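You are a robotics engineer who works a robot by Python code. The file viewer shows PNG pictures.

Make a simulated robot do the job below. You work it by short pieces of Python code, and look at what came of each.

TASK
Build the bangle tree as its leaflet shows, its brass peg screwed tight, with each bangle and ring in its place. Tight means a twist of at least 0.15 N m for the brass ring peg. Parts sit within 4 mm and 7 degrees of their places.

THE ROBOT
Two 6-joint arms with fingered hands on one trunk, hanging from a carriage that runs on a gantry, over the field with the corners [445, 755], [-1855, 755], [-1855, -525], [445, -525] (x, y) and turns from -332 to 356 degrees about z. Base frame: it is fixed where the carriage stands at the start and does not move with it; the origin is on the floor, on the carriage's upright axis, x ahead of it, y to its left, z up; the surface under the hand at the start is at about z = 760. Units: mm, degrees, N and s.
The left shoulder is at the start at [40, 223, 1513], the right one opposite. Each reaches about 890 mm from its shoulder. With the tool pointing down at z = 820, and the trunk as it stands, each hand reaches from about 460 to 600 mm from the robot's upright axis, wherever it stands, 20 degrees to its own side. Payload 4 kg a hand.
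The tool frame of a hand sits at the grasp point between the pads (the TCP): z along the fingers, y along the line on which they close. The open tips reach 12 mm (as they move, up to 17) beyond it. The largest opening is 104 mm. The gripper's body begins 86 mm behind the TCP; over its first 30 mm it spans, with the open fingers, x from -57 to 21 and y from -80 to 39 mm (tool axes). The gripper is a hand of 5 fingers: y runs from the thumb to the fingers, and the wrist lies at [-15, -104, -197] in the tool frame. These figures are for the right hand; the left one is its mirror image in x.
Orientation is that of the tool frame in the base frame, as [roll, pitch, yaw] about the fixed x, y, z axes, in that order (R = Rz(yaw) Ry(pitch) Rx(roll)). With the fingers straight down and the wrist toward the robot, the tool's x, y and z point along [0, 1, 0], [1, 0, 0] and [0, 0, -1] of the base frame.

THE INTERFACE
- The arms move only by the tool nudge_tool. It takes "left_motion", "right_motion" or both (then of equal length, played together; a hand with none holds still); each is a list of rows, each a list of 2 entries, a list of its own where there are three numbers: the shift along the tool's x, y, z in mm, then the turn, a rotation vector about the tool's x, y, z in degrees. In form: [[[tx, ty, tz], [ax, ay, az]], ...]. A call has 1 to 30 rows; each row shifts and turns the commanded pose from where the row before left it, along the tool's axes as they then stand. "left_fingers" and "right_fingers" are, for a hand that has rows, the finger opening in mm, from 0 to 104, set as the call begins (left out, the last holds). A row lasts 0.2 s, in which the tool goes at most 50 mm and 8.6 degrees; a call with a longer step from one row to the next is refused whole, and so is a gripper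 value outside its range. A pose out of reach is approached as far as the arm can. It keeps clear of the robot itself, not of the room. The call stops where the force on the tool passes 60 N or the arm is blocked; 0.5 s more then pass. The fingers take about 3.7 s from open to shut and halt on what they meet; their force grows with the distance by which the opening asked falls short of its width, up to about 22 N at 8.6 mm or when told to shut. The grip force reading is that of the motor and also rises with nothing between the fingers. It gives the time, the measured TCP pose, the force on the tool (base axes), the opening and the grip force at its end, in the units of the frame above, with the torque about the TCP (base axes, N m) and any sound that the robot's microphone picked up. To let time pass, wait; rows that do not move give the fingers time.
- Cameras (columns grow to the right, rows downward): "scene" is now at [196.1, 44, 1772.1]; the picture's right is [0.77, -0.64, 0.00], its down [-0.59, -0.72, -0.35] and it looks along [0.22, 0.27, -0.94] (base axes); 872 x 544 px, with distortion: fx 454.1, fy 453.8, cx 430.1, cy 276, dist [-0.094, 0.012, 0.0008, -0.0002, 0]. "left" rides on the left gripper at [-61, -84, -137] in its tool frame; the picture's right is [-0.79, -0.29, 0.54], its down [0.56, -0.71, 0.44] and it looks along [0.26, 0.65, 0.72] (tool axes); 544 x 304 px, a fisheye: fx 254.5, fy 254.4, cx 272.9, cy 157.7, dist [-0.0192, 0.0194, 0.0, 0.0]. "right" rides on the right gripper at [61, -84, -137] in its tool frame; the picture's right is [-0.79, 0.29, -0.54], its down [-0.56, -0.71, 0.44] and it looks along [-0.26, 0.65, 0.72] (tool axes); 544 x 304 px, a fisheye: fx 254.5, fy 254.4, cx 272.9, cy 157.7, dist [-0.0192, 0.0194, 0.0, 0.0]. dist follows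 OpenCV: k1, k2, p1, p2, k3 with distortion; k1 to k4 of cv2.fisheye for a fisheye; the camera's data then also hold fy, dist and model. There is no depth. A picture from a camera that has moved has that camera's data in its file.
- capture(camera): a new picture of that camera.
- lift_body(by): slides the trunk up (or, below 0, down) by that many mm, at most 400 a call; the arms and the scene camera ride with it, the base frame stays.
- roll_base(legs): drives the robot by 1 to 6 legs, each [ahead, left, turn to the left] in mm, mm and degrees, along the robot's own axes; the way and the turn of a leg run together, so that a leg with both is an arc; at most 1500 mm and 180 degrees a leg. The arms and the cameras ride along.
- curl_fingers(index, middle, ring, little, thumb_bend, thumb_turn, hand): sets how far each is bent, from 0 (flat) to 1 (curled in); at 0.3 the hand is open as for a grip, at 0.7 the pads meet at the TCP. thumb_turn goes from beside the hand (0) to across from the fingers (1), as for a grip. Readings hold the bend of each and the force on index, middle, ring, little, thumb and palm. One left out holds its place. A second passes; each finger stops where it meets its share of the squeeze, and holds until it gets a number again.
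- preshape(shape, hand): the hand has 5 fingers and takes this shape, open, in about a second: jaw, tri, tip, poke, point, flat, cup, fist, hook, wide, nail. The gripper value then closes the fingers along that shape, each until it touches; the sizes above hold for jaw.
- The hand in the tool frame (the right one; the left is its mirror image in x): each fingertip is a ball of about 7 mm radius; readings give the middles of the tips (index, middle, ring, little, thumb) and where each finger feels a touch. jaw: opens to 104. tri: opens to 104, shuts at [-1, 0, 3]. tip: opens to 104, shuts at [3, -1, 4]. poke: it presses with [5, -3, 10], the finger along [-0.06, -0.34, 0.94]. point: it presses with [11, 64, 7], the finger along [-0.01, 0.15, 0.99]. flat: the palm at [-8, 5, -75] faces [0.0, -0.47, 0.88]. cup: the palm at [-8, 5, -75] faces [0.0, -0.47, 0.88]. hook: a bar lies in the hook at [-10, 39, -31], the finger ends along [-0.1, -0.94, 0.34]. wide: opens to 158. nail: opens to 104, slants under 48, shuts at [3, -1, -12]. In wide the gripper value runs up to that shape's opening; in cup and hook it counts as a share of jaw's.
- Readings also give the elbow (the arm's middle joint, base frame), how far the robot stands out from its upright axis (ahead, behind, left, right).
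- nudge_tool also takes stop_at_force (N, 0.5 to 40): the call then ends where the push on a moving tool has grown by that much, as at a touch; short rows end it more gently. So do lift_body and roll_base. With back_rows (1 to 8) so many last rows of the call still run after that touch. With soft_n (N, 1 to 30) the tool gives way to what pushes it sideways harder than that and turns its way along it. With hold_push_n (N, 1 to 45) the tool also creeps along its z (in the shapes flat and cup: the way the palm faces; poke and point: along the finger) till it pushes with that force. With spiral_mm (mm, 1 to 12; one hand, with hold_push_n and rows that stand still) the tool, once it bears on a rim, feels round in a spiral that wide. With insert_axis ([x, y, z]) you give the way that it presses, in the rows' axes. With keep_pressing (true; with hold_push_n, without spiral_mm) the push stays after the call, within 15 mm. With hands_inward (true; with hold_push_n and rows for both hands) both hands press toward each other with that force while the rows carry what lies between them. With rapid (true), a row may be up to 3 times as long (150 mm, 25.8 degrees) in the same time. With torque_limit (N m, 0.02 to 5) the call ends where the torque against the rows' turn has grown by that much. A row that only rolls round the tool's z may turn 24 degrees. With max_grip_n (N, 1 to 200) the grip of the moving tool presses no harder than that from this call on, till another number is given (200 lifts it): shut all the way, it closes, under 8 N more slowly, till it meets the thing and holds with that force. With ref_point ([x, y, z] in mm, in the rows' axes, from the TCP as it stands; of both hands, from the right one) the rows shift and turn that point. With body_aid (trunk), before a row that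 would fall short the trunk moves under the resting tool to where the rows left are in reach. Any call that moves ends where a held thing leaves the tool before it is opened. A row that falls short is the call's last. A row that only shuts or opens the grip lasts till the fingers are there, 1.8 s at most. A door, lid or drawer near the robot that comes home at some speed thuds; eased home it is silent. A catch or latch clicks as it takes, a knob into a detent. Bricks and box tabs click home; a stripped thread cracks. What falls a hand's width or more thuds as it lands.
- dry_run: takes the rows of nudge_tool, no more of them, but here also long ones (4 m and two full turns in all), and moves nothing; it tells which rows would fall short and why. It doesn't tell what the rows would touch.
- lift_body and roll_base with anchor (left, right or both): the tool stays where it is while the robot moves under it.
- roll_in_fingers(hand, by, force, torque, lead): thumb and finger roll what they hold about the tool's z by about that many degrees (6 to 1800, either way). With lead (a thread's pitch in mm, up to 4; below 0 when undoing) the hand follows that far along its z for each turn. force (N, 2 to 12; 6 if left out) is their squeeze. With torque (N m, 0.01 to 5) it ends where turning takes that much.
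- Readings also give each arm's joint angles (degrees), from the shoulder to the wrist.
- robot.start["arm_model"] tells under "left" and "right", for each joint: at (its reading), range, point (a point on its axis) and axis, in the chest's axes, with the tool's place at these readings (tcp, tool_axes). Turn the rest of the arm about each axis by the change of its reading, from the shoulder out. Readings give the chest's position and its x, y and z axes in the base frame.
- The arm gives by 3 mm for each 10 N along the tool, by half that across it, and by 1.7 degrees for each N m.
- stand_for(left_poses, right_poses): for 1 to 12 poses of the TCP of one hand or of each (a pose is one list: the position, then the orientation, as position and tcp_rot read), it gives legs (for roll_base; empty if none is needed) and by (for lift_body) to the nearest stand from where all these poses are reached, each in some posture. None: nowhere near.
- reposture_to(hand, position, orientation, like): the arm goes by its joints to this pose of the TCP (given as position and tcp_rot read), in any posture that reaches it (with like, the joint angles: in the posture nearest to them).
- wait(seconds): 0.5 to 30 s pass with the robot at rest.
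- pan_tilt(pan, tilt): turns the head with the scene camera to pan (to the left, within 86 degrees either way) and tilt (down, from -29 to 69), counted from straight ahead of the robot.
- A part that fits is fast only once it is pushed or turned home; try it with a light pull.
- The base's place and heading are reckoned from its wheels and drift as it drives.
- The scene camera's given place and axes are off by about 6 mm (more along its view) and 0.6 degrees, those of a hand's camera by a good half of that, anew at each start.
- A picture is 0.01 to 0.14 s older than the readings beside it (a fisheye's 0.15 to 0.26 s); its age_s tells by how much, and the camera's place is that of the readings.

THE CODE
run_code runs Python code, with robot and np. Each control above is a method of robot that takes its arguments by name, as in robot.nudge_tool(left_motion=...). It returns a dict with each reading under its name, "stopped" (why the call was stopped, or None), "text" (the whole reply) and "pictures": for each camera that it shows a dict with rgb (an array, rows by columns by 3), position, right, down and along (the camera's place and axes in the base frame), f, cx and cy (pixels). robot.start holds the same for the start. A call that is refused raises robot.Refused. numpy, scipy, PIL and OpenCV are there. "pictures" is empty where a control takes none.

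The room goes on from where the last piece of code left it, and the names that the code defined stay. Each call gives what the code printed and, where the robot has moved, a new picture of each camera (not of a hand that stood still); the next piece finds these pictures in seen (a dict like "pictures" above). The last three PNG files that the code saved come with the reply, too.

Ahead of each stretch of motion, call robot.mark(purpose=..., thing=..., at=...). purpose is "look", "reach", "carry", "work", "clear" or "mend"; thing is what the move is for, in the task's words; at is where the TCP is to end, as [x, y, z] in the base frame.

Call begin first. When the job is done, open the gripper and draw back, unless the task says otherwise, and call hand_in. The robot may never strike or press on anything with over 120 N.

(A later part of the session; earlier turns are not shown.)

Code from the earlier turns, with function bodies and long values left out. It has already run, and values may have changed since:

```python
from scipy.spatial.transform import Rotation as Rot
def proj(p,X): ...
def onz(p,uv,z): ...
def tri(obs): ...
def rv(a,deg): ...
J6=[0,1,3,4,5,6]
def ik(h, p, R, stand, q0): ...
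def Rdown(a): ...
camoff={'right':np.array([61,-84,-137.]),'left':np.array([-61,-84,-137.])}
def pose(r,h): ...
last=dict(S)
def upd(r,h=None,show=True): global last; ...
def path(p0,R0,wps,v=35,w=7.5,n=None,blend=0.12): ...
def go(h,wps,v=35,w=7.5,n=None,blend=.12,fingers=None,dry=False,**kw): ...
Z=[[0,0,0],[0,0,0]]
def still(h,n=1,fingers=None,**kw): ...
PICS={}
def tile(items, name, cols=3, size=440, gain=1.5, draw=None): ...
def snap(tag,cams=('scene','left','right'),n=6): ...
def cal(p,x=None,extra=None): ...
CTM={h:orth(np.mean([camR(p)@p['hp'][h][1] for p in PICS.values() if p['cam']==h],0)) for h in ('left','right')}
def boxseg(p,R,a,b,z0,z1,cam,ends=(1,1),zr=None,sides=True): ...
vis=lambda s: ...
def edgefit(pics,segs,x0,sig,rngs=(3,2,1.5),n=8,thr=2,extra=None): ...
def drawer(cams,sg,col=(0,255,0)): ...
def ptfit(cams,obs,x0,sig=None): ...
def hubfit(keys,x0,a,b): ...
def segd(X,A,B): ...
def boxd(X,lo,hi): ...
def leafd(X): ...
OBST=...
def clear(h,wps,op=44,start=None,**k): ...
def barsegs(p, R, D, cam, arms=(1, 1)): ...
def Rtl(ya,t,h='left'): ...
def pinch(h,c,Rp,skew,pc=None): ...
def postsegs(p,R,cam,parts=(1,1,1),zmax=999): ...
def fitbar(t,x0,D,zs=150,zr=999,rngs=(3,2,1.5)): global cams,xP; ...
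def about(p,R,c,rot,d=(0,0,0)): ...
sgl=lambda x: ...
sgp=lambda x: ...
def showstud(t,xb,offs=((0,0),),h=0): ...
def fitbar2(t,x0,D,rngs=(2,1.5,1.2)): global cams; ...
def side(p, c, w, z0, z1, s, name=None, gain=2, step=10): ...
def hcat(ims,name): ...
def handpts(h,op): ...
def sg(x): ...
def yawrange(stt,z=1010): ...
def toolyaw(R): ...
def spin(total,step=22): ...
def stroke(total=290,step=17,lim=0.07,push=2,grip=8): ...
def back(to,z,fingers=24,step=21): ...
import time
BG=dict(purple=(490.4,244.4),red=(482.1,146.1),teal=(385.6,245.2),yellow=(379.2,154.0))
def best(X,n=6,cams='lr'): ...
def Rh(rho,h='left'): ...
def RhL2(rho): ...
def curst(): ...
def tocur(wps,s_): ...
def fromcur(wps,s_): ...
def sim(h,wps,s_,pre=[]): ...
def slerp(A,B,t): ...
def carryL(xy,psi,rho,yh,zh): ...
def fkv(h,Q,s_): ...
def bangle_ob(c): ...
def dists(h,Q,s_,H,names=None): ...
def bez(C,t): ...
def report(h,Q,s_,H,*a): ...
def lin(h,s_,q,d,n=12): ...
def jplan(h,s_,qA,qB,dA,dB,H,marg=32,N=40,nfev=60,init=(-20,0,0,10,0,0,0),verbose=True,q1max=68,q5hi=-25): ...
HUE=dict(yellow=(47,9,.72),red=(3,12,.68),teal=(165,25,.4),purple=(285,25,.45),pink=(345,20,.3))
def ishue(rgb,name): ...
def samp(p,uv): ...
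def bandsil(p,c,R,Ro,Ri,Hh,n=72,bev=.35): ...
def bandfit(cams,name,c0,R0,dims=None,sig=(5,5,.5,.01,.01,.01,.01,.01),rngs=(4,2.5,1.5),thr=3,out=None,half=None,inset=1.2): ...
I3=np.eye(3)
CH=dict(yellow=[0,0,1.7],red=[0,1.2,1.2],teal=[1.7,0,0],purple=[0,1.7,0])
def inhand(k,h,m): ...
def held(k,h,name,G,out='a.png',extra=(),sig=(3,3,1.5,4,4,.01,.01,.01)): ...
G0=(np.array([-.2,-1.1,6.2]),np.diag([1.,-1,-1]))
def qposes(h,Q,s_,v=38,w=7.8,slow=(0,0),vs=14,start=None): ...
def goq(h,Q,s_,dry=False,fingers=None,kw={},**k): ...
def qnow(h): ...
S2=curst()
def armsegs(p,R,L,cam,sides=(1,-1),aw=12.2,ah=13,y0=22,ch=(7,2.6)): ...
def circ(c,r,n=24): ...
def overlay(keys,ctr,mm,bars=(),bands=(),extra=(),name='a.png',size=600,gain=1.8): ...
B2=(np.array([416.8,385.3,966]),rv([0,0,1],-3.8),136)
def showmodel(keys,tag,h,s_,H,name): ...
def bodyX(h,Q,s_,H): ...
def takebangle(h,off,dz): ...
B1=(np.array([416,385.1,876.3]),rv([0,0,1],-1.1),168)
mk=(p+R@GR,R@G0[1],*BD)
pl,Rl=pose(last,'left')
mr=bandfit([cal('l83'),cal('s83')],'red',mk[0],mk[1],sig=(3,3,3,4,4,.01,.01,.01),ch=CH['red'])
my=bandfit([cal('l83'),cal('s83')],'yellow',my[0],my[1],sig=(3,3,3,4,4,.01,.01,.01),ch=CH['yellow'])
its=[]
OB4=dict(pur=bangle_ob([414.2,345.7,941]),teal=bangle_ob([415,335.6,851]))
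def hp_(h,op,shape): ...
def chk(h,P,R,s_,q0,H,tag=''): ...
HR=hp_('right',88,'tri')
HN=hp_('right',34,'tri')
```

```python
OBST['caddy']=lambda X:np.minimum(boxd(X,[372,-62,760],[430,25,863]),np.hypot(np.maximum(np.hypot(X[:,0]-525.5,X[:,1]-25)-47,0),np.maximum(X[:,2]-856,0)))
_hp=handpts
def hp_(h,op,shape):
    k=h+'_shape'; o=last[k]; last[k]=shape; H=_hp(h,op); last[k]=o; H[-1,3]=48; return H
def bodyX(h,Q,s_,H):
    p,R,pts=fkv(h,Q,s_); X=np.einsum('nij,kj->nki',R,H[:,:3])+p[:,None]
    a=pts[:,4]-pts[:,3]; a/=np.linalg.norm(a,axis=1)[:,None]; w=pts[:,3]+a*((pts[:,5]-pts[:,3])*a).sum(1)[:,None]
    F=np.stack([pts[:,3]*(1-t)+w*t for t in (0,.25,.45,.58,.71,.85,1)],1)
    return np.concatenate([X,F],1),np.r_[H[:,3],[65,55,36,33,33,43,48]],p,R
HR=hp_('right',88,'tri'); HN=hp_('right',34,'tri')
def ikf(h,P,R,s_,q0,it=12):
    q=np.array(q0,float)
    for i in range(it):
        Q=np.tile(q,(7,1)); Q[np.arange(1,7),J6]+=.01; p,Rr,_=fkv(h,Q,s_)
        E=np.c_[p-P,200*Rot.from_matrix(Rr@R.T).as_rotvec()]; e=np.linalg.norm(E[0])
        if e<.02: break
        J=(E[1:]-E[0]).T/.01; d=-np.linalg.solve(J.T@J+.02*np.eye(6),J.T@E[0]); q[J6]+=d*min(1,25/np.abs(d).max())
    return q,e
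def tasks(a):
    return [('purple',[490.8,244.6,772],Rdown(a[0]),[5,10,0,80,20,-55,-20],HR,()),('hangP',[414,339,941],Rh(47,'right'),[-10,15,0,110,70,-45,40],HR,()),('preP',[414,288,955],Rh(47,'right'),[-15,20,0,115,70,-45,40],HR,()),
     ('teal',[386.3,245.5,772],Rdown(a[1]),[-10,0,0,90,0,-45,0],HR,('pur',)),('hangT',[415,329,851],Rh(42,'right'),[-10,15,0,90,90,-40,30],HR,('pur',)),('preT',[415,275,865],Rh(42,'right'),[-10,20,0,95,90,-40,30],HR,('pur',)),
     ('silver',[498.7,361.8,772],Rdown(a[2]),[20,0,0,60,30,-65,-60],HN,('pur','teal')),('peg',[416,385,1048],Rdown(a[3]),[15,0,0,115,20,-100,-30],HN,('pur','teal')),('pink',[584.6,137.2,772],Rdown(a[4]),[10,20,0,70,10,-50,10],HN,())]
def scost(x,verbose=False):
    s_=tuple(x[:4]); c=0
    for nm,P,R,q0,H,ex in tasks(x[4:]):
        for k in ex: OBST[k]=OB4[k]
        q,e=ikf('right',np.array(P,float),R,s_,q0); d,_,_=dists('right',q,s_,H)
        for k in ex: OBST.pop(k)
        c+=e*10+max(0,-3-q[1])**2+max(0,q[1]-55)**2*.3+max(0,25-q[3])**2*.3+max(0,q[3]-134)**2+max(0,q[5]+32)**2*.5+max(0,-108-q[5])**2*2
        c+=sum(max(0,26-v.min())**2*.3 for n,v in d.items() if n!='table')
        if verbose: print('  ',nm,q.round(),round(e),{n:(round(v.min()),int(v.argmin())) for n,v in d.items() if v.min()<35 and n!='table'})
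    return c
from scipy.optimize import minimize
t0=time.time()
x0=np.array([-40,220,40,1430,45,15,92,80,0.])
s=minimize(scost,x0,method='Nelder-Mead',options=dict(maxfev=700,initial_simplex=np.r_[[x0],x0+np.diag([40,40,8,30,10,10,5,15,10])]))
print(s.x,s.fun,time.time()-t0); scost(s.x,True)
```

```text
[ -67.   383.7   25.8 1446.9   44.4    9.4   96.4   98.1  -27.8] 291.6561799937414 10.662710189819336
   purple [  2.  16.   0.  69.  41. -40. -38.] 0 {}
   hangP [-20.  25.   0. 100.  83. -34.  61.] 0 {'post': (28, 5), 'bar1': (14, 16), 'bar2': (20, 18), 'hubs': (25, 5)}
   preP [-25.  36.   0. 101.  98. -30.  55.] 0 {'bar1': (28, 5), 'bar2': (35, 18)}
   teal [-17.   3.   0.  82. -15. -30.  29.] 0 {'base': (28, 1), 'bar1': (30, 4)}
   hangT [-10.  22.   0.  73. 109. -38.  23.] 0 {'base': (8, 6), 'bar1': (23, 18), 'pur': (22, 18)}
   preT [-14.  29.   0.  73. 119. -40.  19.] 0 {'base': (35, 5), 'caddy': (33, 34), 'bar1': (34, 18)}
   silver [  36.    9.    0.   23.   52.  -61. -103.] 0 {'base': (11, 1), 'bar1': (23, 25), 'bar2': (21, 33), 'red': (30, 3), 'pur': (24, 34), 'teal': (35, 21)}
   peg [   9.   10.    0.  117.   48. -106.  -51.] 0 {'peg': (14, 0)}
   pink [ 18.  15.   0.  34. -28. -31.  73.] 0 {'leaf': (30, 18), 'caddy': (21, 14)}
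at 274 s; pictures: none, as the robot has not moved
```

```python
S3=(-62,384,26,1440); scost(np.r_[S3,45,15,95,95,-20],True)
for P,R in (([380,520,975],Rh(40)),([360,525,985],rv([0,0,1],10)@Rh(40))):
    print(P)
    ql=np.array(last['left_joint angles']); qr=np.array(last['right_joint angles']); pr,Rr=pose(last,'right')
    for s_ in (S2,(-42,100,0,1241),(-52,250,0,1241),(-62,384,0,1241),(-62,384,0,1440),(-62,384,13,1440),S3):
        ql=chk('left',P,R,s_,ql,hp_('left',85,'tri'),'L')
        qr=chk('right',pr+[s_[0]-S2[0],s_[1]-S2[1],0],Rr,s_,qr,HR,'   R')
    print(sim('left',[(P,R)],S3).split('\n')[0]); print(sim('left',[(P,R)],(-62,384,0,1241)).split('\n')[0])
    cp=np.array(P)+R@camoff['left']; c=dict(PICS['l83']); c['position']=cp; c['right'],c['down'],c['along']=CTM['left']@R.T
    print(cp,proj(c,[[416,385,1031],[416,385,990],[416,335,850],[498,362,764]]))
for nm,P,R,q0,H,ex in tasks([45,15,95,95,-20]): print(nm,sim('right',[(P,R)],S3,pre=[([420,-220,800],Rdown(20))]).split('\n')[0][:150])
```

```text
purple [ -0.  17.   0.  72.  40. -41. -37.] 0 {}
   hangP [-21.  26.   0. 103.  82. -34.  63.] 0 {'post': (28, 5), 'bar1': (14, 16), 'bar2': (20, 18), 'hubs': (25, 5)}
   preP [-26.  37.   0. 103.  98. -29.  57.] 0 {'bar1': (28, 5), 'bar2': (35, 18)}
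   teal [-19.   5.   0.  86.  -8. -31.  19.] 0 {'base': (23, 1), 'bar1': (28, 4)}
   hangT [-12.  22.   0.  76. 108. -37.  25.] 0 {'base': (8, 6), 'bar1': (23, 18), 'pur': (22, 18)}
   preT [-16.  30.   0.  76. 119. -38.  21.] 0 {'base': (35, 5), 'caddy': (33, 34), 'bar1': (34, 18)}
   silver [ 27.  10.   0.  40.  50. -65. -94.] 0 {'base': (12, 1), 'bar1': (21, 25), 'bar2': (15, 33), 'red': (31, 3), 'pur': (21, 34), 'teal': (34, 21)}
   peg [   8.   10.    0.  120.   47. -105.  -47.] 0 {'peg': (14, 0)}
   pink [ 13.  16.   0.  43. -20. -31.  61.] 0 {'leaf': (32, 0), 'caddy': (20, 14)}
[380, 520, 975]
   L [  6.  70.   0.  60. 137. -86.  30.] e 0 m 27 {}
      R [ 22.  39.   0. 121.  84. -74.   8.] e 0 m 23 {}
   L [-15.  80.   0.  89. 153. -58.  29.] e 0 m 11 {}
      R [ 22.  39.   0. 121.  84. -74.   8.] e 0 m 23 {}
   L [-14.  68.   0. 117. 120. -39.  60.] e 0 m 27 {}
      R [ 22.  39.   0. 121.  84. -74.   8.] e 0 m 23 {}
   L [ -4.  25.   0. 129.  71. -67.  86.] e 0 m 15 {'cab': (-21, 28)}
      R [ 22.  39.   0. 121.  84. -74.   8.] e 0 m 23 {}
   L [ -5.  14.   0.  97.  77. -62.  49.] e 0 m 37 {}
      R [  8.  27.   0. 105.  79. -68. -21.] e 0 m 39 {}
   L [  6.  -1.   0.  87.  65. -76.  44.] e 0 m 22 {}
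      R [-16.  59.   0. 113. 103. -33. -23.] e 0 m 31 {}
   L [ 15. -13.   0.  74.  55. -83.  36.] e 0 m 10 {}
      R [-32.  81.   0.  98. 164. -29. -68.] e 50 m 0 {}
left hand would fall short: row 1 (row 1: the arm would meet the robot's body; short by 15.0 mm and 1.0 degrees; another posture of the arm reaches the last pose; with body_aid the robot looks for a place from which the rows are in reach)
every row is in reach
[ 354.9  657.  1075.7] [[395.4 216.1]
 [360.2 212.2]
 [282.1 208.6]
 [247.6 152.8]]
[360, 525, 985]
   L [-19.  84.   0.  66. 164. -71.  20.] e 8 m 0 {}
      R [ 22.  39.   0. 121.  84. -74.   8.] e 0 m 23 {}
   L [-22.  85.   0.  88. 164. -54.  24.] e 30 m 0 {}
      R [ 22.  39.   0. 121.  84. -74.   8.] e 0 m 23 {}
   L [-28.  90.   0. 120. 164. -16.  28.] e 6 m 0 {}
      R [ 22.  39.   0. 121.  84. -74.   8.] e 0 m 23 {}
   L [-30.  91.   0. 139. 164.   6.  28.] e 74 m 0 {}
      R [ 22.  39.   0. 121.  84. -74.   8.] e 0 m 23 {}
   L [-15.  13.   0. 108.  71. -52.  57.] e 0 m 36 {}
      R [  8.  27.   0. 105.  79. -68. -21.] e 0 m 39 {}
   L [ -4.  -1.   0. 100.  61. -68.  51.] e 0 m 22 {}
      R [-16.  59.   0. 113. 103. -33. -23.] e 0 m 31 {}
   L [  4. -14.   0.  89.  52. -78.  42.] e 0 m 9 {}
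      R [-32.  81.   0.  98. 164. -29. -68.] e 50 m 0 {}
left hand would fall short: row 1 (row 1: the arm would meet the robot's body; short by 18.0 mm and 1.0 degrees; another posture of the arm reaches the last pose; with body_aid the robot looks for a place from which the rows are in reach)
every row is in reach
[ 311.5  655.6 1085.7] [[387.5 222.3]
 [354.1 218.1]
 [278.4 217.9]
 [250.6 164.1]]
purple every row is in reach
hangP every row is in reach
preP every row is in reach
teal every row is in reach
hangT every row is in reach
preT every row is in reach
silver every row is in reach
peg every row is in reach
pink every row is in reach
at 274 s; pictures: scene
```

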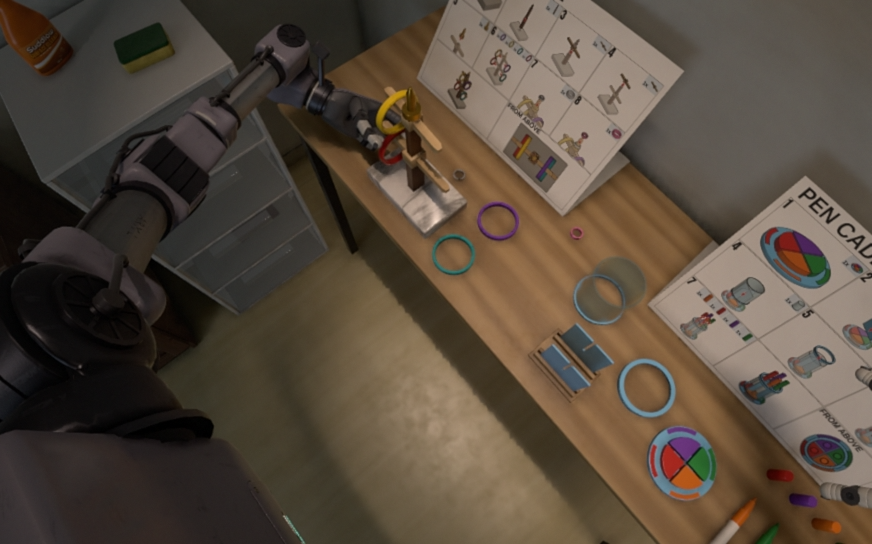

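```python
S3=(-66,362,25,1440); scost(np.r_[S3,45,15,97,95,-20],True)
pr,Rr=pose(last,'right')
for P,R in (([345,520,890],rv([0,0,1],8)@Rh(40)),):
    ql=np.array(last['left_joint angles']); qr=np.array(last['right_joint angles'])
    M=(-40,150,0,1440)
    for s_ in (S2,(-37,40,0,1241),(-38,100,0,1241),(-40,150,0,1241),(-40,150,0,1340),M,(-45,255,12.5,1440),S3):
        ql=chk('left',P,R,s_,ql,hp_('left',85,'tri'),'L')
        D=rv([0,0,1],s_[2]+1e-9); p2=pr if s_[1]<=M[1] else D@(pr-[M[0],M[1],0])+[s_[0],s_[1],0]
        qr=chk('right',p2,D@Rr,s_,qr,HR,'   R '+str(p2.round()))
    print(sim('left',[(P,R)],S3).split('\n')[0]); print(sim('left',[(P,R)],S2).split('\n')[0])
    cp=np.array(P)+R@camoff['left']; c=dict(PICS['l83']); c['position']=cp; c['right'],c['down'],c['along']=CTM['left']@R.T
    print(cp,proj(c,[[416,385,1031],[416,385,990],[416,335,850],[498,362,764]]))
```

```text
purple [  3.  14.   0.  70.  36. -41. -37.] 0 {}
   hangP [-18.  21.   0. 102.  75. -37.  65.] 0 {'post': (28, 5), 'bar1': (14, 16), 'bar2': (20, 18), 'hubs': (25, 5)}
   preP [-23.  32.   0. 104.  87. -33.  63.] 0 {'bar1': (28, 5), 'bar2': (35, 18)}
   teal [-16.   1.   0.  84. -10. -32.  17.] 0 {'base': (23, 1), 'bar1': (28, 4)}
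   hangT [-10.  19.   0.  76. 101. -37.  28.] 0 {'base': (8, 6), 'bar1': (23, 18), 'pur': (22, 18)}
   preT [-14.  26.   0.  78. 111. -38.  25.] 0 {'base': (35, 5), 'caddy': (35, 34), 'bar1': (34, 18)}
   silver [  37.    7.    0.   23.   49.  -61. -101.] 0 {'base': (11, 1), 'bar1': (24, 25), 'bar2': (20, 33), 'red': (30, 3), 'pur': (21, 34)}
   peg [  11.    3.    0.  116.   40. -108.  -51.] 0 {'peg': (14, 0)}
   pink [ 16.  14.   0.  40. -24. -31.  62.] 0 {'leaf': (32, 0), 'caddy': (20, 14)}
   L [ -8.  67.   0.  60. 145. -76.  20.] e 0 m 19 {'cab': (33, 27)}
      R [ 469. -229. 1070.] [ 22.  39.   0. 121.  84. -74.   8.] e 0 m 23 {}
   L [-20.  72.   0.  75. 154. -62.  18.] e 0 m 10 {'cab': (33, 27)}
      R [ 469. -229. 1070.] [ 20.  51.   0. 115.  97. -68.   0.] e 0 m 29 {}
   L [-27.  76.   0.  88. 160. -49.  16.] e 0 m 4 {'cab': (33, 27)}
      R [ 469. -229. 1070.] [ 20.  60.   0. 107. 109. -66. -10.] e 0 m 37 {}
   L [-29.  75.   0.  98. 157. -40.  19.] e 0 m 7 {'cab': (33, 27)}
      R [ 469. -229. 1070.] [ 22.  63.   0.  97. 115. -70. -18.] e 0 m 45 {}
   L [-16.  51.   0.  84. 129. -53.  26.] e 0 m 35 {'cab': (33, 27)}
      R [ 469. -229. 1070.] [ 15.  56.   0.  92. 111. -69. -29.] e 0 m 46 {}
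   L [ -1.  37.   0.  55. 118. -67.  12.] e 0 m 46 {'cab': (32, 34)}
      R [ 469. -229. 1070.] [ 14.  46.   0.  81. 105. -72. -41.] e 0 m 43 {}
   L [  4.  17.   0.  69.  89. -66.  26.] e 0 m 40 {'cab': (33, 34)}
      R [ 534.   -5. 1070.] [ 14.  46.   0.  81. 105. -72. -41.] e 0 m 43 {}
   L [ 11.  -7.   0.  64.  64. -70.  26.] e 0 m 16 {'cab': (33, 27)}
      R [ 556.  233. 1070.] [ 14.  46.   0.  81. 105. -72. -41.] e 0 m 43 {}
every row is in reach
every row is in reach
[301.  652.2 990.7] [[472.  209.8]
 [436.4 207.4]
 [335.3 212.2]
 [295.  152.7]]
at 274 s; pictures: scene
```

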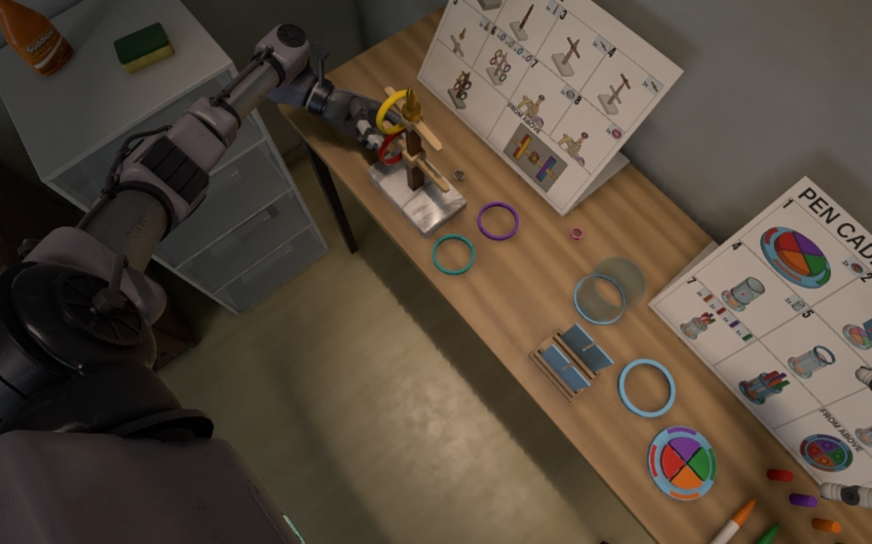

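```python
PW,RW=np.array([342,520,876.]),rv([0,0,1],10)@Rh(49)
ql=np.array(last['left_joint angles']); S3=(-66,362,25,1436)
for s_ in (S2,(-37,40,0,1241),(-38,100,0,1241),(-40,150,0,1241),(-40,150,0,1436),S3): ql=chk('left',PW,RW,s_,ql,hp_('left',85,'tri'),'L')
pl,Rl=pose(last,'left')
wl=[(pl+[0,58,1],None),(PW,RW)]
o=clear('left',wl,op=82); go('left',wl,dry=True,v=22)
print([np.round(p) for p,R in path(pl,Rl,wl,v=22)])
H=hp_('left',82,'tri')
for p,R in path(pl,Rl,wl,v=10):
    X=H[:,:3]@R.T+p; print(p.round(),{n:round((OBST[n](X)-H[:,3]).min()) for n in ('red','yel','bar1','base','cab')})
```

```text
L [ -9.  67.   0.  61. 140. -75.  29.] e 0 m 24 {'cab': (34, 27)}
   L [-21.  72.   0.  77. 149. -60.  29.] e 0 m 15 {'cab': (34, 27)}
   L [-28.  75.   0.  90. 153. -48.  28.] e 0 m 11 {'cab': (34, 27)}
   L [-30.  75.   0. 100. 149. -38.  33.] e 0 m 15 {'cab': (34, 27)}
   L [ -2.  36.   0.  58. 113. -65.  23.] e 0 m 50 {'cab': (32, 34)}
   L [ 11.  -8.   0.  65.  58. -71.  36.] e 0 m 15 {'cab': (34, 27)}
{'post': (39, 0, 5), 'table': (24, 6, 16), 'base': (10, 0, 7), 'cab': (12, 37, 27), 'bar1': (19, 0, 18), 'yel': (22, 0, 18), 'hubs': (37, 0, 18), 'red': (0, 0, 18)}
8 every row is in reach
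left fingertips at the last pose, as now bent (base frame): [[382.0, 523.0, 845.0], [367.0, 520.0, 832.0], [308.0, 577.0, 861.0], [294.0, 579.0, 853.0], [309.0, 512.0, 913.0]]
[array([419., 450., 852.]), array([419., 471., 853.]), array([417., 489., 854.]), array([405., 501., 857.]), array([387., 507., 863.]), array([368., 513., 868.]), array([349., 518., 874.]), array([342., 520., 876.])]
[419. 444. 852.] {'red': 1, 'yel': 23, 'bar1': 19, 'base': 12, 'cab': 76}
[419. 454. 852.] {'red': 6, 'yel': 28, 'bar1': 19, 'base': 12, 'cab': 67}
[419. 463. 853.] {'red': 14, 'yel': 34, 'bar1': 20, 'base': 13, 'cab': 59}
[419. 473. 853.] {'red': 23, 'yel': 41, 'bar1': 20, 'base': 17, 'cab': 51}
[419. 482. 853.] {'red': 32, 'yel': 49, 'bar1': 22, 'base': 20, 'cab': 43}
[419. 492. 853.] {'red': 40, 'yel': 57, 'bar1': 27, 'base': 24, 'cab': 35}
[415. 498. 854.] {'red': 46, 'yel': 63, 'bar1': 34, 'base': 28, 'cab': 28}
[407. 501. 857.] {'red': 49, 'yel': 66, 'bar1': 41, 'base': 32, 'cab': 24}
[398. 504. 859.] {'red': 52, 'yel': 70, 'bar1': 43, 'base': 36, 'cab': 21}
[389. 506. 862.] {'red': 56, 'yel': 73, 'bar1': 42, 'base': 40, 'cab': 22}
[380. 509. 865.] {'red': 59, 'yel': 78, 'bar1': 43, 'base': 43, 'cab': 23}
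[372. 511. 867.] {'red': 62, 'yel': 82, 'bar1': 44, 'base': 47, 'cab': 26}
[363. 514. 870.] {'red': 65, 'yel': 87, 'bar1': 47, 'base': 51, 'cab': 28}
[354. 517. 872.] {'red': 68, 'yel': 93, 'bar1': 51, 'base': 54, 'cab': 31}
[345. 519. 875.] {'red': 72, 'yel': 99, 'bar1': 56, 'base': 58, 'cab': 33}
[342. 520. 876.] {'red': 74, 'yel': 101, 'bar1': 58, 'base': 60, 'cab': 34}
at 274 s; pictures: scene
```

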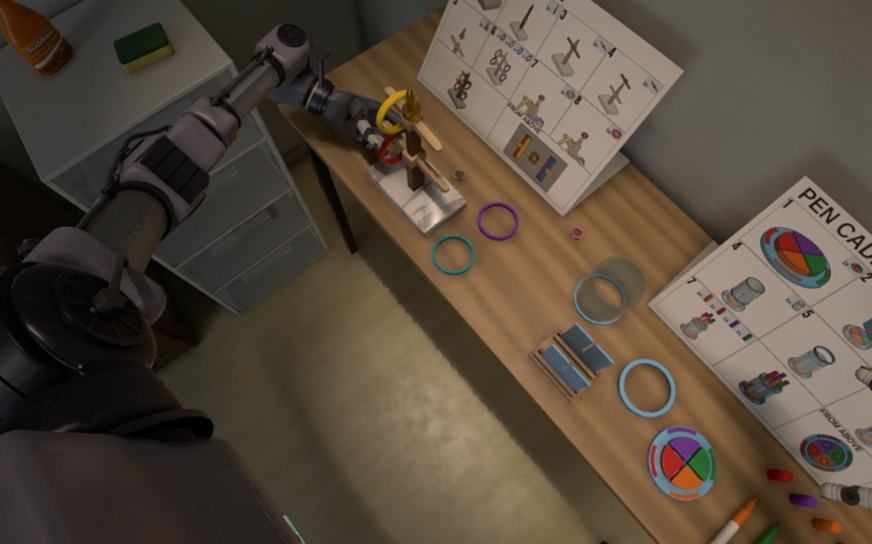

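```python
wl=[(pl+[-1.5,48,3],None),([395,502,872],slerp(Rl,RW,.4)),(PW,RW)]
for p,R in path(pl,Rl,wl,v=20):
    X=H[:,:3]@R.T+p; print(p.round(),{n:round((OBST[n](X)-H[:,3]).min()) for n in ('red','yel','bar1','base','cab')})
robot.mark(purpose='clear',thing='red bangle',at=[342,520,876])
r=go('left',wl,v=20,fingers=90)
snap('84',n=6)
print(curst())
if not r['stopped']:
    robot.mark(purpose='reach',thing='purple bangle',at=[491,245,772])
    r=upd(robot.roll_base(legs=[[-6,166,0]],anchor='both'))
if not r['stopped']:
    r=upd(robot.lift_body(by=float(1436-curst()[3]),anchor='both'))
print(curst())
snap('85',n=6)
```

```text
[419. 450. 853.] {'red': 4, 'yel': 25, 'bar1': 20, 'base': 12, 'cab': 71}
[418. 469. 854.] {'red': 18, 'yel': 38, 'bar1': 21, 'base': 16, 'cab': 54}
[414. 486. 858.] {'red': 34, 'yel': 51, 'bar1': 29, 'base': 26, 'cab': 39}
[402. 497. 866.] {'red': 46, 'yel': 60, 'bar1': 36, 'base': 37, 'cab': 31}
[386. 505. 872.] {'red': 56, 'yel': 70, 'bar1': 35, 'base': 46, 'cab': 31}
[367. 511. 874.] {'red': 62, 'yel': 82, 'bar1': 42, 'base': 52, 'cab': 32}
[349. 518. 876.] {'red': 70, 'yel': 96, 'bar1': 53, 'base': 58, 'cab': 34}
[342. 520. 876.] {'red': 74, 'yel': 101, 'bar1': 58, 'base': 60, 'cab': 34}
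t 275.8 stopped: None
  left position=[344.4, 520.5, 875.0] tcp_rot=[-89.8, 41.0, -169.7] ft_force=[-0.7, 0.4, 0.2] moment=[0.02, -0.01, 0.04] opening=86.9 grasp_force=0.1 finger forces=[0.0, 0.0, 0.1, 0.0, 0.0, 0.0] joint angles=[-8.6, 67.0, 0.0, 60.9, 140.0, -74.6, 29.3]
  > left joints allow a turn about the tool's z of: [50.0, -50.0]
(-34.1, -15.8, np.float64(0.0), 1241.7)
t 279.7 stopped: None
  left position=[344.4, 518.6, 874.9] tcp_rot=[-89.9, 41.0, -170.0] ft_force=[-0.5, 0.9, -0.5] moment=[-0.01, 0.0, -0.01] opening=86.9 grasp_force=0.0 finger forces=[0.0, 0.0, 0.0, 0.0, 0.0, 0.1] joint angles=[-28.8, 73.7, 0.0, 99.5, 147.5, -38.8, 34.1]
  right position=[470.2, -230.4, 1071.9] tcp_rot=[155.1, -27.9, 134.8] ft_force=[0.4, 0.3, -0.3] moment=[0.0, 0.03, 0.02] opening=103.7 grasp_force=0.0 finger forces=[0.0, 0.1, 0.1, 0.0, 0.0, 0.0] joint angles=[21.9, 62.7, 0.0, 97.1, 114.8, -70.7, -18.2]
t 283.2 stopped: None
  left position=[344.5, 518.6, 874.7] tcp_rot=[-89.8, 41.1, -169.8] ft_force=[0.5, 0.7, 0.1] moment=[-0.01, -0.04, -0.01] opening=86.9 grasp_force=0.1 finger forces=[0.0, 0.0, 0.0, 0.0, 0.0, 0.0] joint angles=[-1.2, 36.2, 0.0, 56.8, 112.8, -65.6, 22.9]
  right position=[470.9, -229.3, 1070.3] tcp_rot=[155.1, -28.0, 134.9] ft_force=[-0.4, 0.4, 0.4] moment=[0.0, 0.0, -0.02] opening=103.7 grasp_force=0.1 finger forces=[0.0, 0.0, 0.0, 0.1, 0.0, 0.0] joint angles=[14.7, 46.1, 0.0, 80.8, 105.4, -71.9, -40.6]
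(-39.7, 150.4, np.float64(-0.08021403891183722), 1435.9)
at 283 s; pictures: scene, left
```

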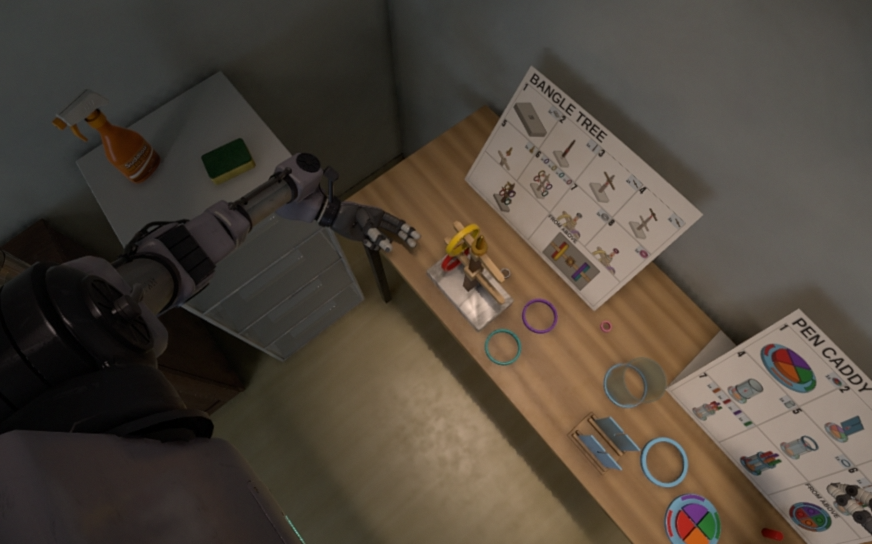

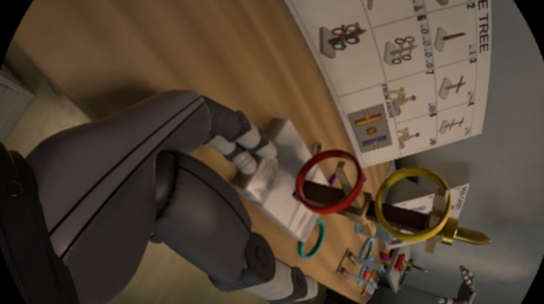

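```python
r=upd(robot.roll_base(legs=[[20.3,211.3,25]],anchor='left'))
print(curst(),last['robot x, y, heading'])
r=upd(robot.preshape(shape='tri',hand='right'),'right')
print(last['right_fingertips'])
snap('86',n=6)
for k in ('84','85','86'):
    print(k)
    for nme,c0,R0 in (('red',mr[0],mr[1]),('yellow',[419,425,941],mr[1])):
        bandfit([cal('l'+k),cal('s'+k)],nme,c0,R0,sig=(3,3,3,4,4,.01,.01,.01),ch=CH[nme])
    for nme in ('purple','teal'):
        for c in 'sr': print('  ',c,end=' '); bandfit([cal(c+k)],nme,[*BG[nme],765],I3,sig=(5,5,.01,.01,.01,.3,.3,.3),ch=CH[nme])
overlay(['l84','s84','l85','l86','s86','r86'],np.array([418,395,905.]),130,[B1,B2],[mr,my])
```

```text
t 288.2 stopped: None
  left position=[344.9, 516.9, 874.4] tcp_rot=[-89.6, 41.1, -169.9] ft_force=[-0.1, -0.3, 0.0] moment=[0.01, 0.01, 0.05] opening=86.9 grasp_force=0.0 finger forces=[0.0, 0.0, 0.0, 0.1, 0.1, 0.0] joint angles=[11.3, -7.3, 0.0, 63.6, 59.1, -70.5, 35.2]
  right position=[557.6, 227.2, 1070.3] tcp_rot=[155.1, -27.9, 159.8] ft_force=[0.2, 0.3, -0.4] moment=[-0.04, -0.01, 0.0] opening=103.7 grasp_force=0.0 finger forces=[0.0, 0.0, 0.0, 0.0, 0.1, 0.0] joint angles=[14.7, 46.1, 0.0, 80.9, 105.4, -71.9, -40.5]
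(-63.5, 358.8, np.float64(24.878784918575608), 1435.4) [-63.4, 356.1, 24.9]
t 289.1 stopped: None
  right position=[557.7, 227.3, 1070.4] tcp_rot=[155.1, -27.9, 159.8] ft_force=[-0.7, 0.3, -0.3] moment=[0.0, 0.02, 0.03] opening=104.1 grasp_force=0.1 finger forces=[0.1, 0.0, 0.0, 0.0, 0.0, 0.0] joint angles=[14.7, 46.2, 0.0, 80.9, 105.4, -71.8, -40.5]
[[10.9, 58.6, 3.5], [-9.6, 59.7, 3.9], [-25.9, -7.0, -51.2], [-41.9, -10.4, -56.6], [0.0, -58.8, 1.6]]
84
red c [414.8 434.6 849.6] axis [-1.1 57.3 -0.4] dims [37.3 32.  10.2] n [110, 54] res 0.37
yellow c [417.5 424.6 941.3] axis [ 0.4 57.2  2.8] dims [37.3 32.  10.2] n [69, 48] res 0.3
   s purple c [490.9 244.5 765. ] axis [ 0.  -0.  57.3] dims [37.  31.9  9.9] n [61] res 0.17
   r purple c [490.1 244.8 765. ] axis [-0.  -0.  57.3] dims [37.3 32.2 10.1] n [15] res 0.15
   s teal c [386.7 245.5 765. ] axis [ 0.  -0.  57.3] dims [37.  31.9 10. ] n [83] res 0.13
   r teal c [385.8 247.5 765. ] axis [ 0.   0.  57.3] dims [36.2 32.6  9.1] n [75] res 0.19
85
red c [415.9 434.3 850.1] axis [-0.7 57.3 -0.4] dims [37.3 32.  10.2] n [107, 52] res 0.29
yellow c [417.7 425.8 941.9] axis [ 0.3 57.2  3.6] dims [37.3 32.  10.2] n [72, 46] res 0.34
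   s purple c [489.  244.2 765. ] axis [-0.  -0.  57.3] dims [36.8 32.4 10. ] n [21] res 0.19
   r purple c [489.9 244.4 765. ] axis [-0.  -0.  57.3] dims [37.3 32.1 10.1] n [13] res 0.11
   s teal c [385.6 245.2 765. ] axis [ 0.   0.  57.3] dims [37.3 32.  10.2] n [0] res nan
   r teal c [386.2 247.1 765. ] axis [-0.   0.  57.3] dims [36.2 32.6  9.1] n [78] res 0.19
86
red c [414.4 435.5 850.3] axis [-1.5 57.3 -1.1] dims [37.3 32.  10.2] n [95, 60] res 0.31
yellow c [416.5 426.1 940.4] axis [ 0.5 57.2 -2.6] dims [37.3 32.  10.2] n [71, 32] res 0.39
   s purple c [490.8 244.2 765. ] axis [ 0.   0.  57.3] dims [37.  32.1 10.1] n [38] res 0.11
   r purple c [490.4 244.4 765. ] axis [ 0.   0.  57.3] dims [37.3 32.  10.2] n [0] res nan
   s teal c [386.  245.8 765. ] axis [ 0.   0.  57.3] dims [36.7 32.8  9.9] n [51] res 0.24
   r teal c [385.6 245.2 765. ] axis [ 0.   0.  57.3] dims [37.3 32.  10.2] n [0] res nan
at 289 s; pictures: scene, right, a.png
```

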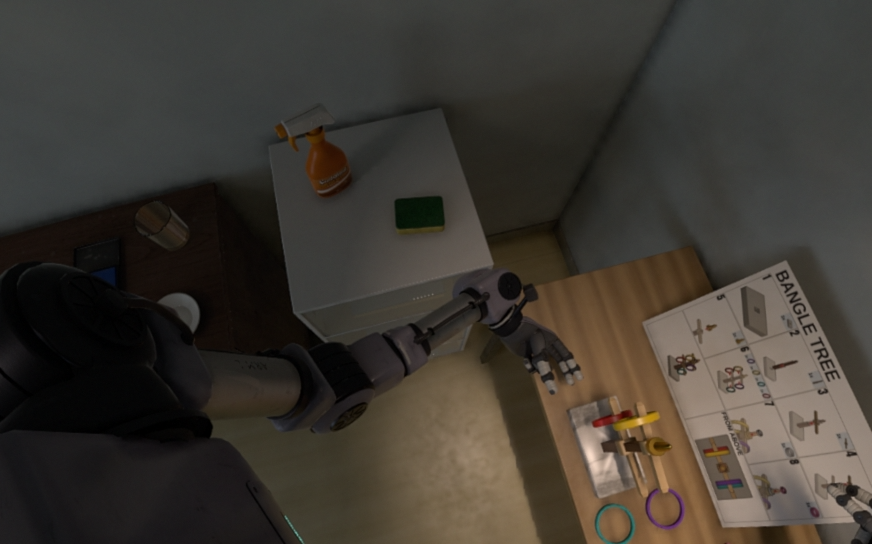

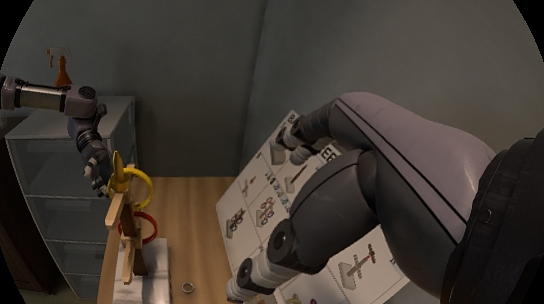

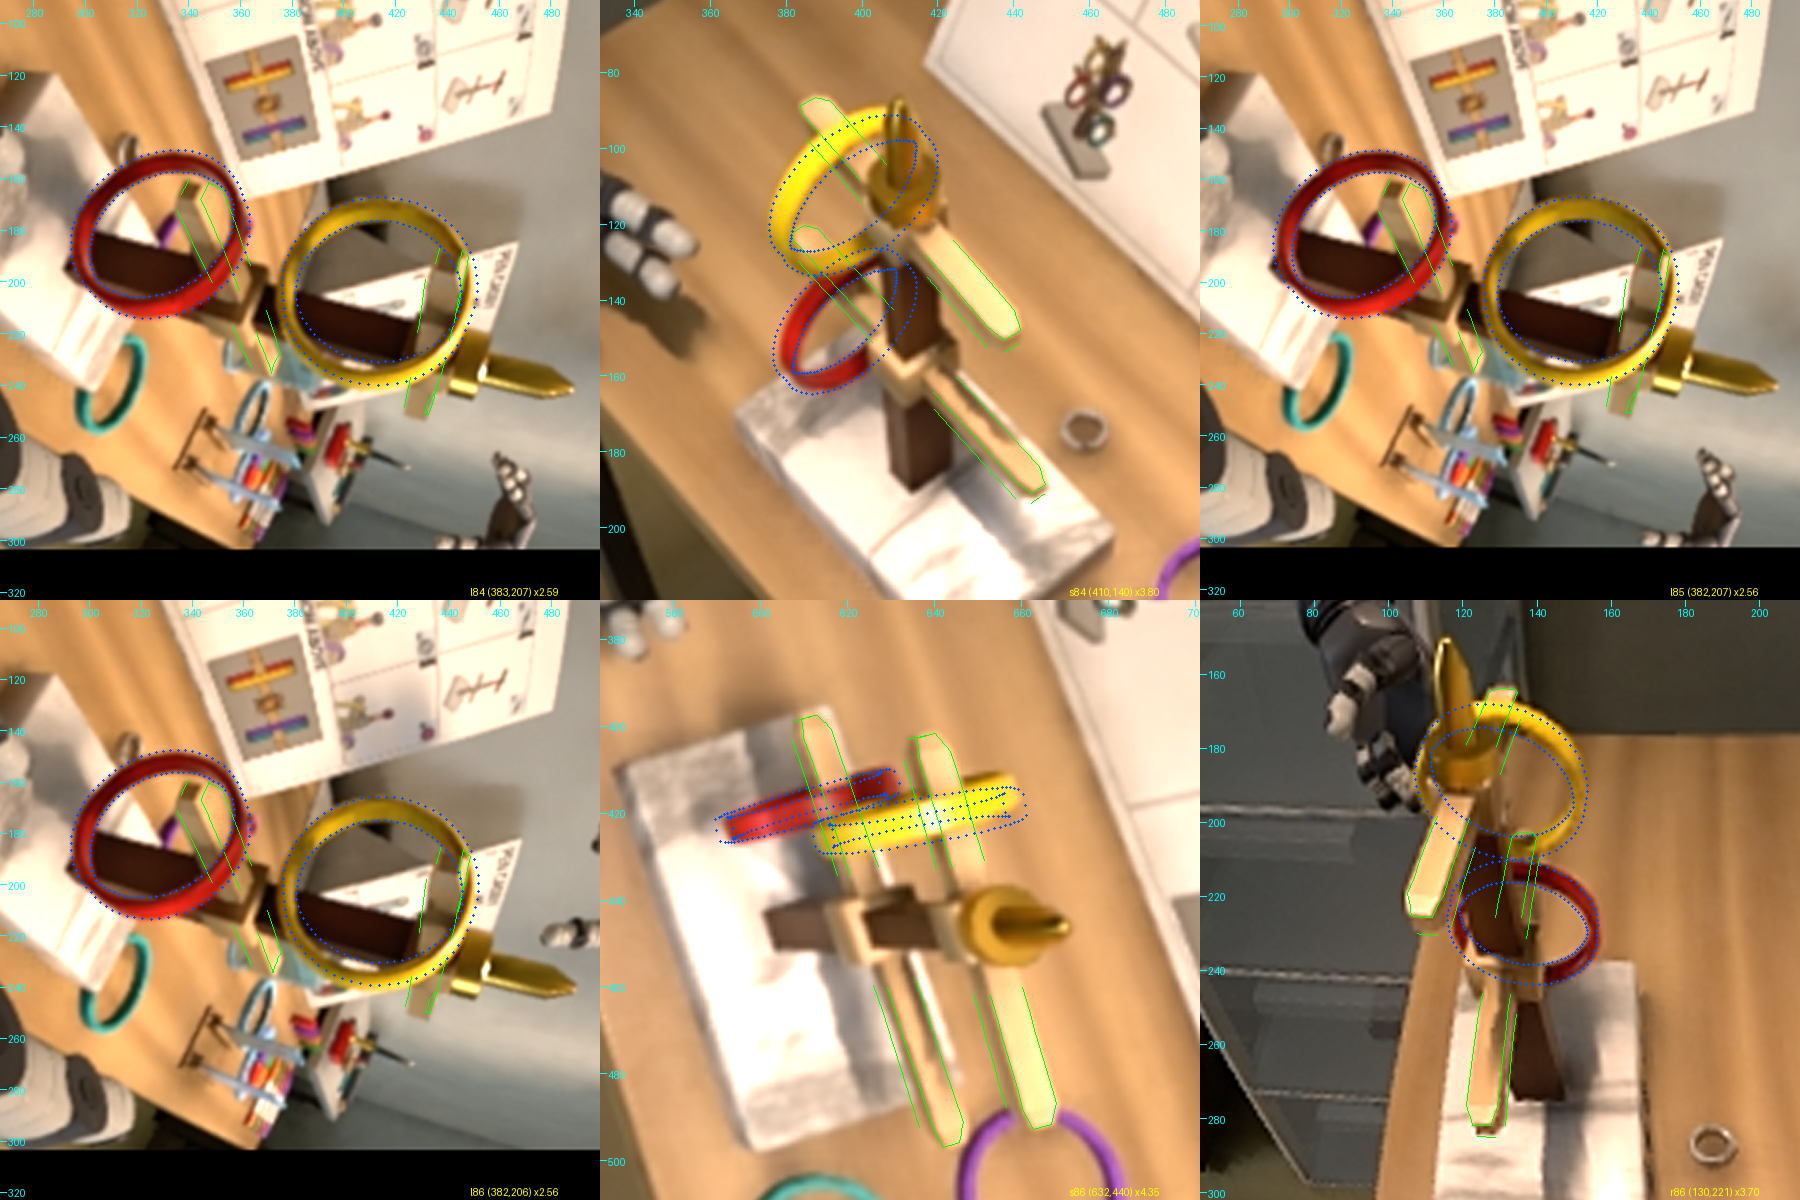

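```python
S3=curst()
qP,e=ikf('right',np.array([490.8,244.5,786]),Rdown(45),S3,[3,14,0,70,36,-41,-37])
pr,Rr=pose(last,'right')
wr=[([494,243,850],Rdown(45)),([490.8,244.5,786],Rdown(45))]
def wq(h,wps,s_,n=60,**k):
    q=qnow(h); out=[q]
    for p,R in path(*pose(last,h),wps,n=n,**k): q,e=ikf(h,p,R,s_,q); out.append(q); assert e<1,(p,e)
    return np.array(out)
Q=wq('right',wr,S3); report('right',Q,S3,HR)
d,_,_=dists('right',Q,S3,HR); t=go('right',wr,dry=True)
if 'every row' in t['text'] and min(v.min() for n,v in d.items() if n!='table')>25:
    r=go('right',wr,fingers=87,v=32)
    snap('87',n=6)
    m=bandfit([cal('r87')],'purple',[490.8,244.5,765],I3,sig=(5,5,.01,.01,.01,1,1,1),ch=CH['purple'],out='b.png'); inhand('r87','right',m); print(last['right_fingertips'])
```

```text
len 294.0 qmin [ -2.  14.   0.  76.  32. -72. -40.] qmax [ 14.  47.   0.  95. 106. -44. -26.]
    {'table': (14, 60, 0), 'base': (49, 60, 0)}
    [[558, 227, 1070], [550, 229, 1044], [542, 231, 1015], [533, 233, 987], [525, 235, 958], [517, 237, 929], [509, 239, 900], [501, 241, 872], [495, 243, 842], [492, 244, 813], [491, 244, 786]]
10 every row is in reach
right fingertips at the last pose, as now bent (base frame): [[524.0, 294.0, 783.0], [540.0, 280.0, 782.0], [505.0, 222.0, 838.0], [514.0, 208.0, 842.0], [450.0, 203.0, 784.0]]
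t 291.9 stopped: None
  right position=[490.9, 243.2, 785.2] tcp_rot=[179.8, 0.1, 135.3] ft_force=[0.1, -0.8, 0.5] moment=[-0.01, 0.0, 0.02] opening=88.5 grasp_force=0.0 finger forces=[0.1, 0.0, 0.0, 0.0, 0.1, 0.0] joint angles=[1.4, 13.6, 0.0, 75.3, 34.5, -44.2, -34.5]
  > right joints allow a turn about the tool's z of: [150.0, -70.0]
purple c [490.6 243.8 765. ] axis [ 0.  -0.  57.3] dims [37.2 31.3  8.7] n [51] res 0.16
  in hand [-0.  -0.9 20.6] axis [ -0.1   0.2 -57.3]
[[10.5, 50.6, 4.1], [-9.4, 50.1, 4.1], [-25.9, -6.6, -55.3], [-41.3, -9.6, -62.6], [-0.4, -50.9, 3.2]]
at 292 s; pictures: scene, right, b.png
```

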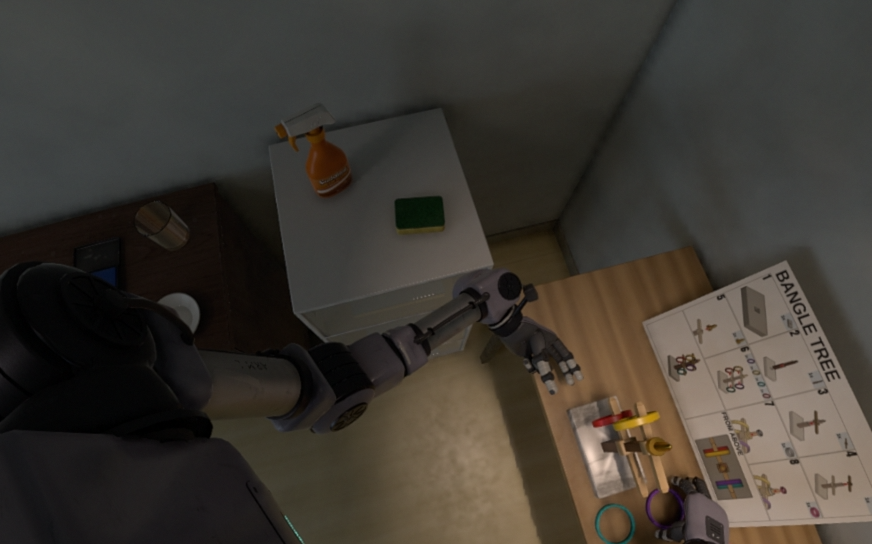

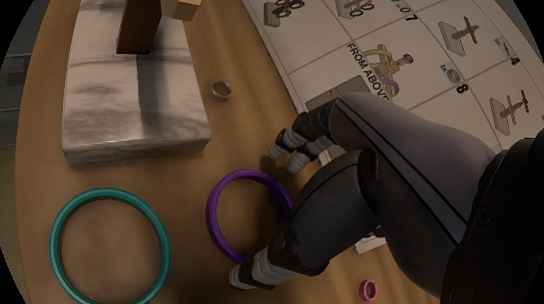

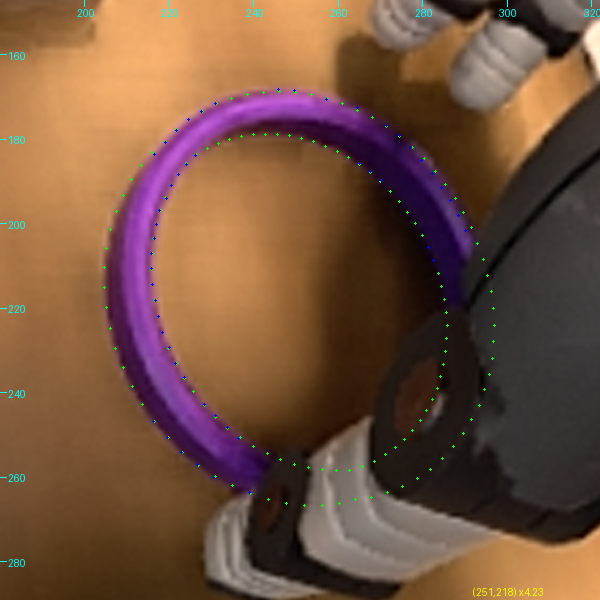

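```python
def takebangle(h,off,dz):
    n=max(2,int(np.ceil((dz-2.5)/4.5)))
    rows=[[[off[0]/n,off[1]/n,(dz-2.5)/n],[0,0,0]]]*n+[[[0,0,1.4],[0,0,0]]]*4
    r=upd(robot.nudge_tool(**{h+'_motion':rows},stop_at_force=1.8),h); print(last[h+'_fingertips'],last[h+'_touch'])
    assert last[h+'_position'][2]<775
    r=still(h,2,fingers=0,max_grip_n=5,hold_push_n=2.5); print(last[h+'_fingertips'],last[h+'_touch'])
takebangle('right',(0,0),14)
snap('88',('right',),n=6)
m=bandfit([cal('r88')],'purple',[490.6,244,765],I3,sig=(5,5,.01,.01,.01,1,1,1),ch=CH['purple']); G=inhand('r88','right',m)
if 62<last['right_opening']<76:
    robot.mark(purpose='carry',thing='purple bangle',at=[414,339,941])
    pl,Rl=pose(last,'right'); r=go('right',[(pl+[0,0,24],None)],v=10); print(last['right_fingertips'],last['right_touch'])
    snap('89',n=6)
    m,G=held('r88','right','purple',G0); m,G=held('r89','right','purple',G0)
```

```text
t 293.7 stopped: stopped in row 7 (right hand): the force on the tool changed by as much as was asked; the commanded pose now lies on the row's line, as far along as the tool got
  right position=[492.8, 245.6, 771.7] tcp_rot=[179.8, 0.1, 135.2] ft_force=[0.3, 0.3, -0.2] moment=[-0.05, 0.01, -0.02] opening=88.5 grasp_force=0.1 finger forces=[0.0, 0.4, 0.0, 0.0, 0.0, 0.1] joint angles=[2.7, 13.0, 0.0, 71.3, 35.6, -42.1, -36.9]
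  > right_touch: [-, [-10.0, 52.1, 11.3], -, -, -]
  > right joints allow a turn about the tool's z of: [140.0, -60.0]
  > stopped in row 7 (right hand): the force on the tool changed by as much as was asked; the commanded pose now lies on the row's line, as far along as the tool got
[[10.5, 50.6, 4.1], [-9.8, 50.2, 4.7], [-25.9, -6.6, -55.3], [-41.3, -9.6, -62.6], [-0.4, -50.9, 3.2]] [None, [-10.0, 52.1, 11.3], None, None, None]
t 295.8 stopped: None
  right position=[492.8, 245.2, 771.4] tcp_rot=[179.5, 0.1, 135.3] ft_force=[-1.6, 0.1, 2.8] moment=[0.07, -0.08, 0.01] opening=69.0 grasp_force=5.6 finger forces=[1.6, 4.7, 0.0, 0.0, 3.7, 0.1] joint angles=[2.7, 13.1, 0.0, 71.2, 35.9, -41.9, -37.1]
  > left_mean force: [-0.12, -0.43, 0.36]
  > right_mean force: [-0.72, 0.37, 2.3]
  > right_touch: [[7.7, 32.5, 3.4], [-8.4, 35.4, 7.7], -, -, [0.9, -38.2, 2.9]]
  > right joints allow a turn about the tool's z of: [140.0, -60.0]
[[8.7, 39.2, 3.8], [-10.3, 38.0, 4.6], [-26.3, -6.3, -61.8], [-42.1, -8.9, -68.1], [0.8, -45.7, 2.0]] [[7.7, 32.5, 3.4], [-8.4, 35.4, 7.7], None, None, [0.9, -38.2, 2.9]]
purple c [490.5 244.  765. ] axis [ 0.  -0.  57.3] dims [37.1 31.6  9.7] n [54] res 0.15
  in hand [-0.  -2.2  6.1] axis [ -0.    0.4 -57.3]
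t 297.1 stopped: None
  right position=[492.6, 247.0, 794.5] tcp_rot=[179.8, 0.0, 135.1] ft_force=[-0.1, -0.2, -0.3] moment=[0.01, 0.02, -0.04] opening=69.0 grasp_force=5.2 finger forces=[1.9, 1.7, 0.0, 0.0, 3.7, 0.1] joint angles=[0.8, 13.7, 0.0, 77.6, 33.5, -45.6, -32.9]
  > right_touch: [[7.9, 33.8, 4.3], [-7.5, 33.0, 3.5], -, -, [1.4, -39.4, 3.3]]
  > right joints allow a turn about the tool's z of: [150.0, -70.0]
[[8.7, 39.2, 3.8], [-10.3, 38.0, 4.6], [-27.0, -5.7, -63.9], [-42.3, -7.4, -69.0], [0.8, -45.7, 2.0]] [[7.9, 33.8, 4.3], [-7.5, 33.0, 3.5], None, None, [1.4, -39.4, 3.3]]
purple c [491.2 244.  764.1] axis [ 0.3 -0.2 57.3] dims [37.3 32.  10.2] n [54] res 0.18
  in hand [-0.5 -1.7  7. ] axis [ -0.5   0.5 -57.3]
purple c [491.3 245.7 787.1] axis [ 1.2 -0.7 57.3] dims [37.3 32.  10.2] n [68] res 0.12
  in hand [-0.5 -1.3  7.6] axis [ -1.3   0.5 -57.3]
at 297 s; pictures: scene, right, a.png
```

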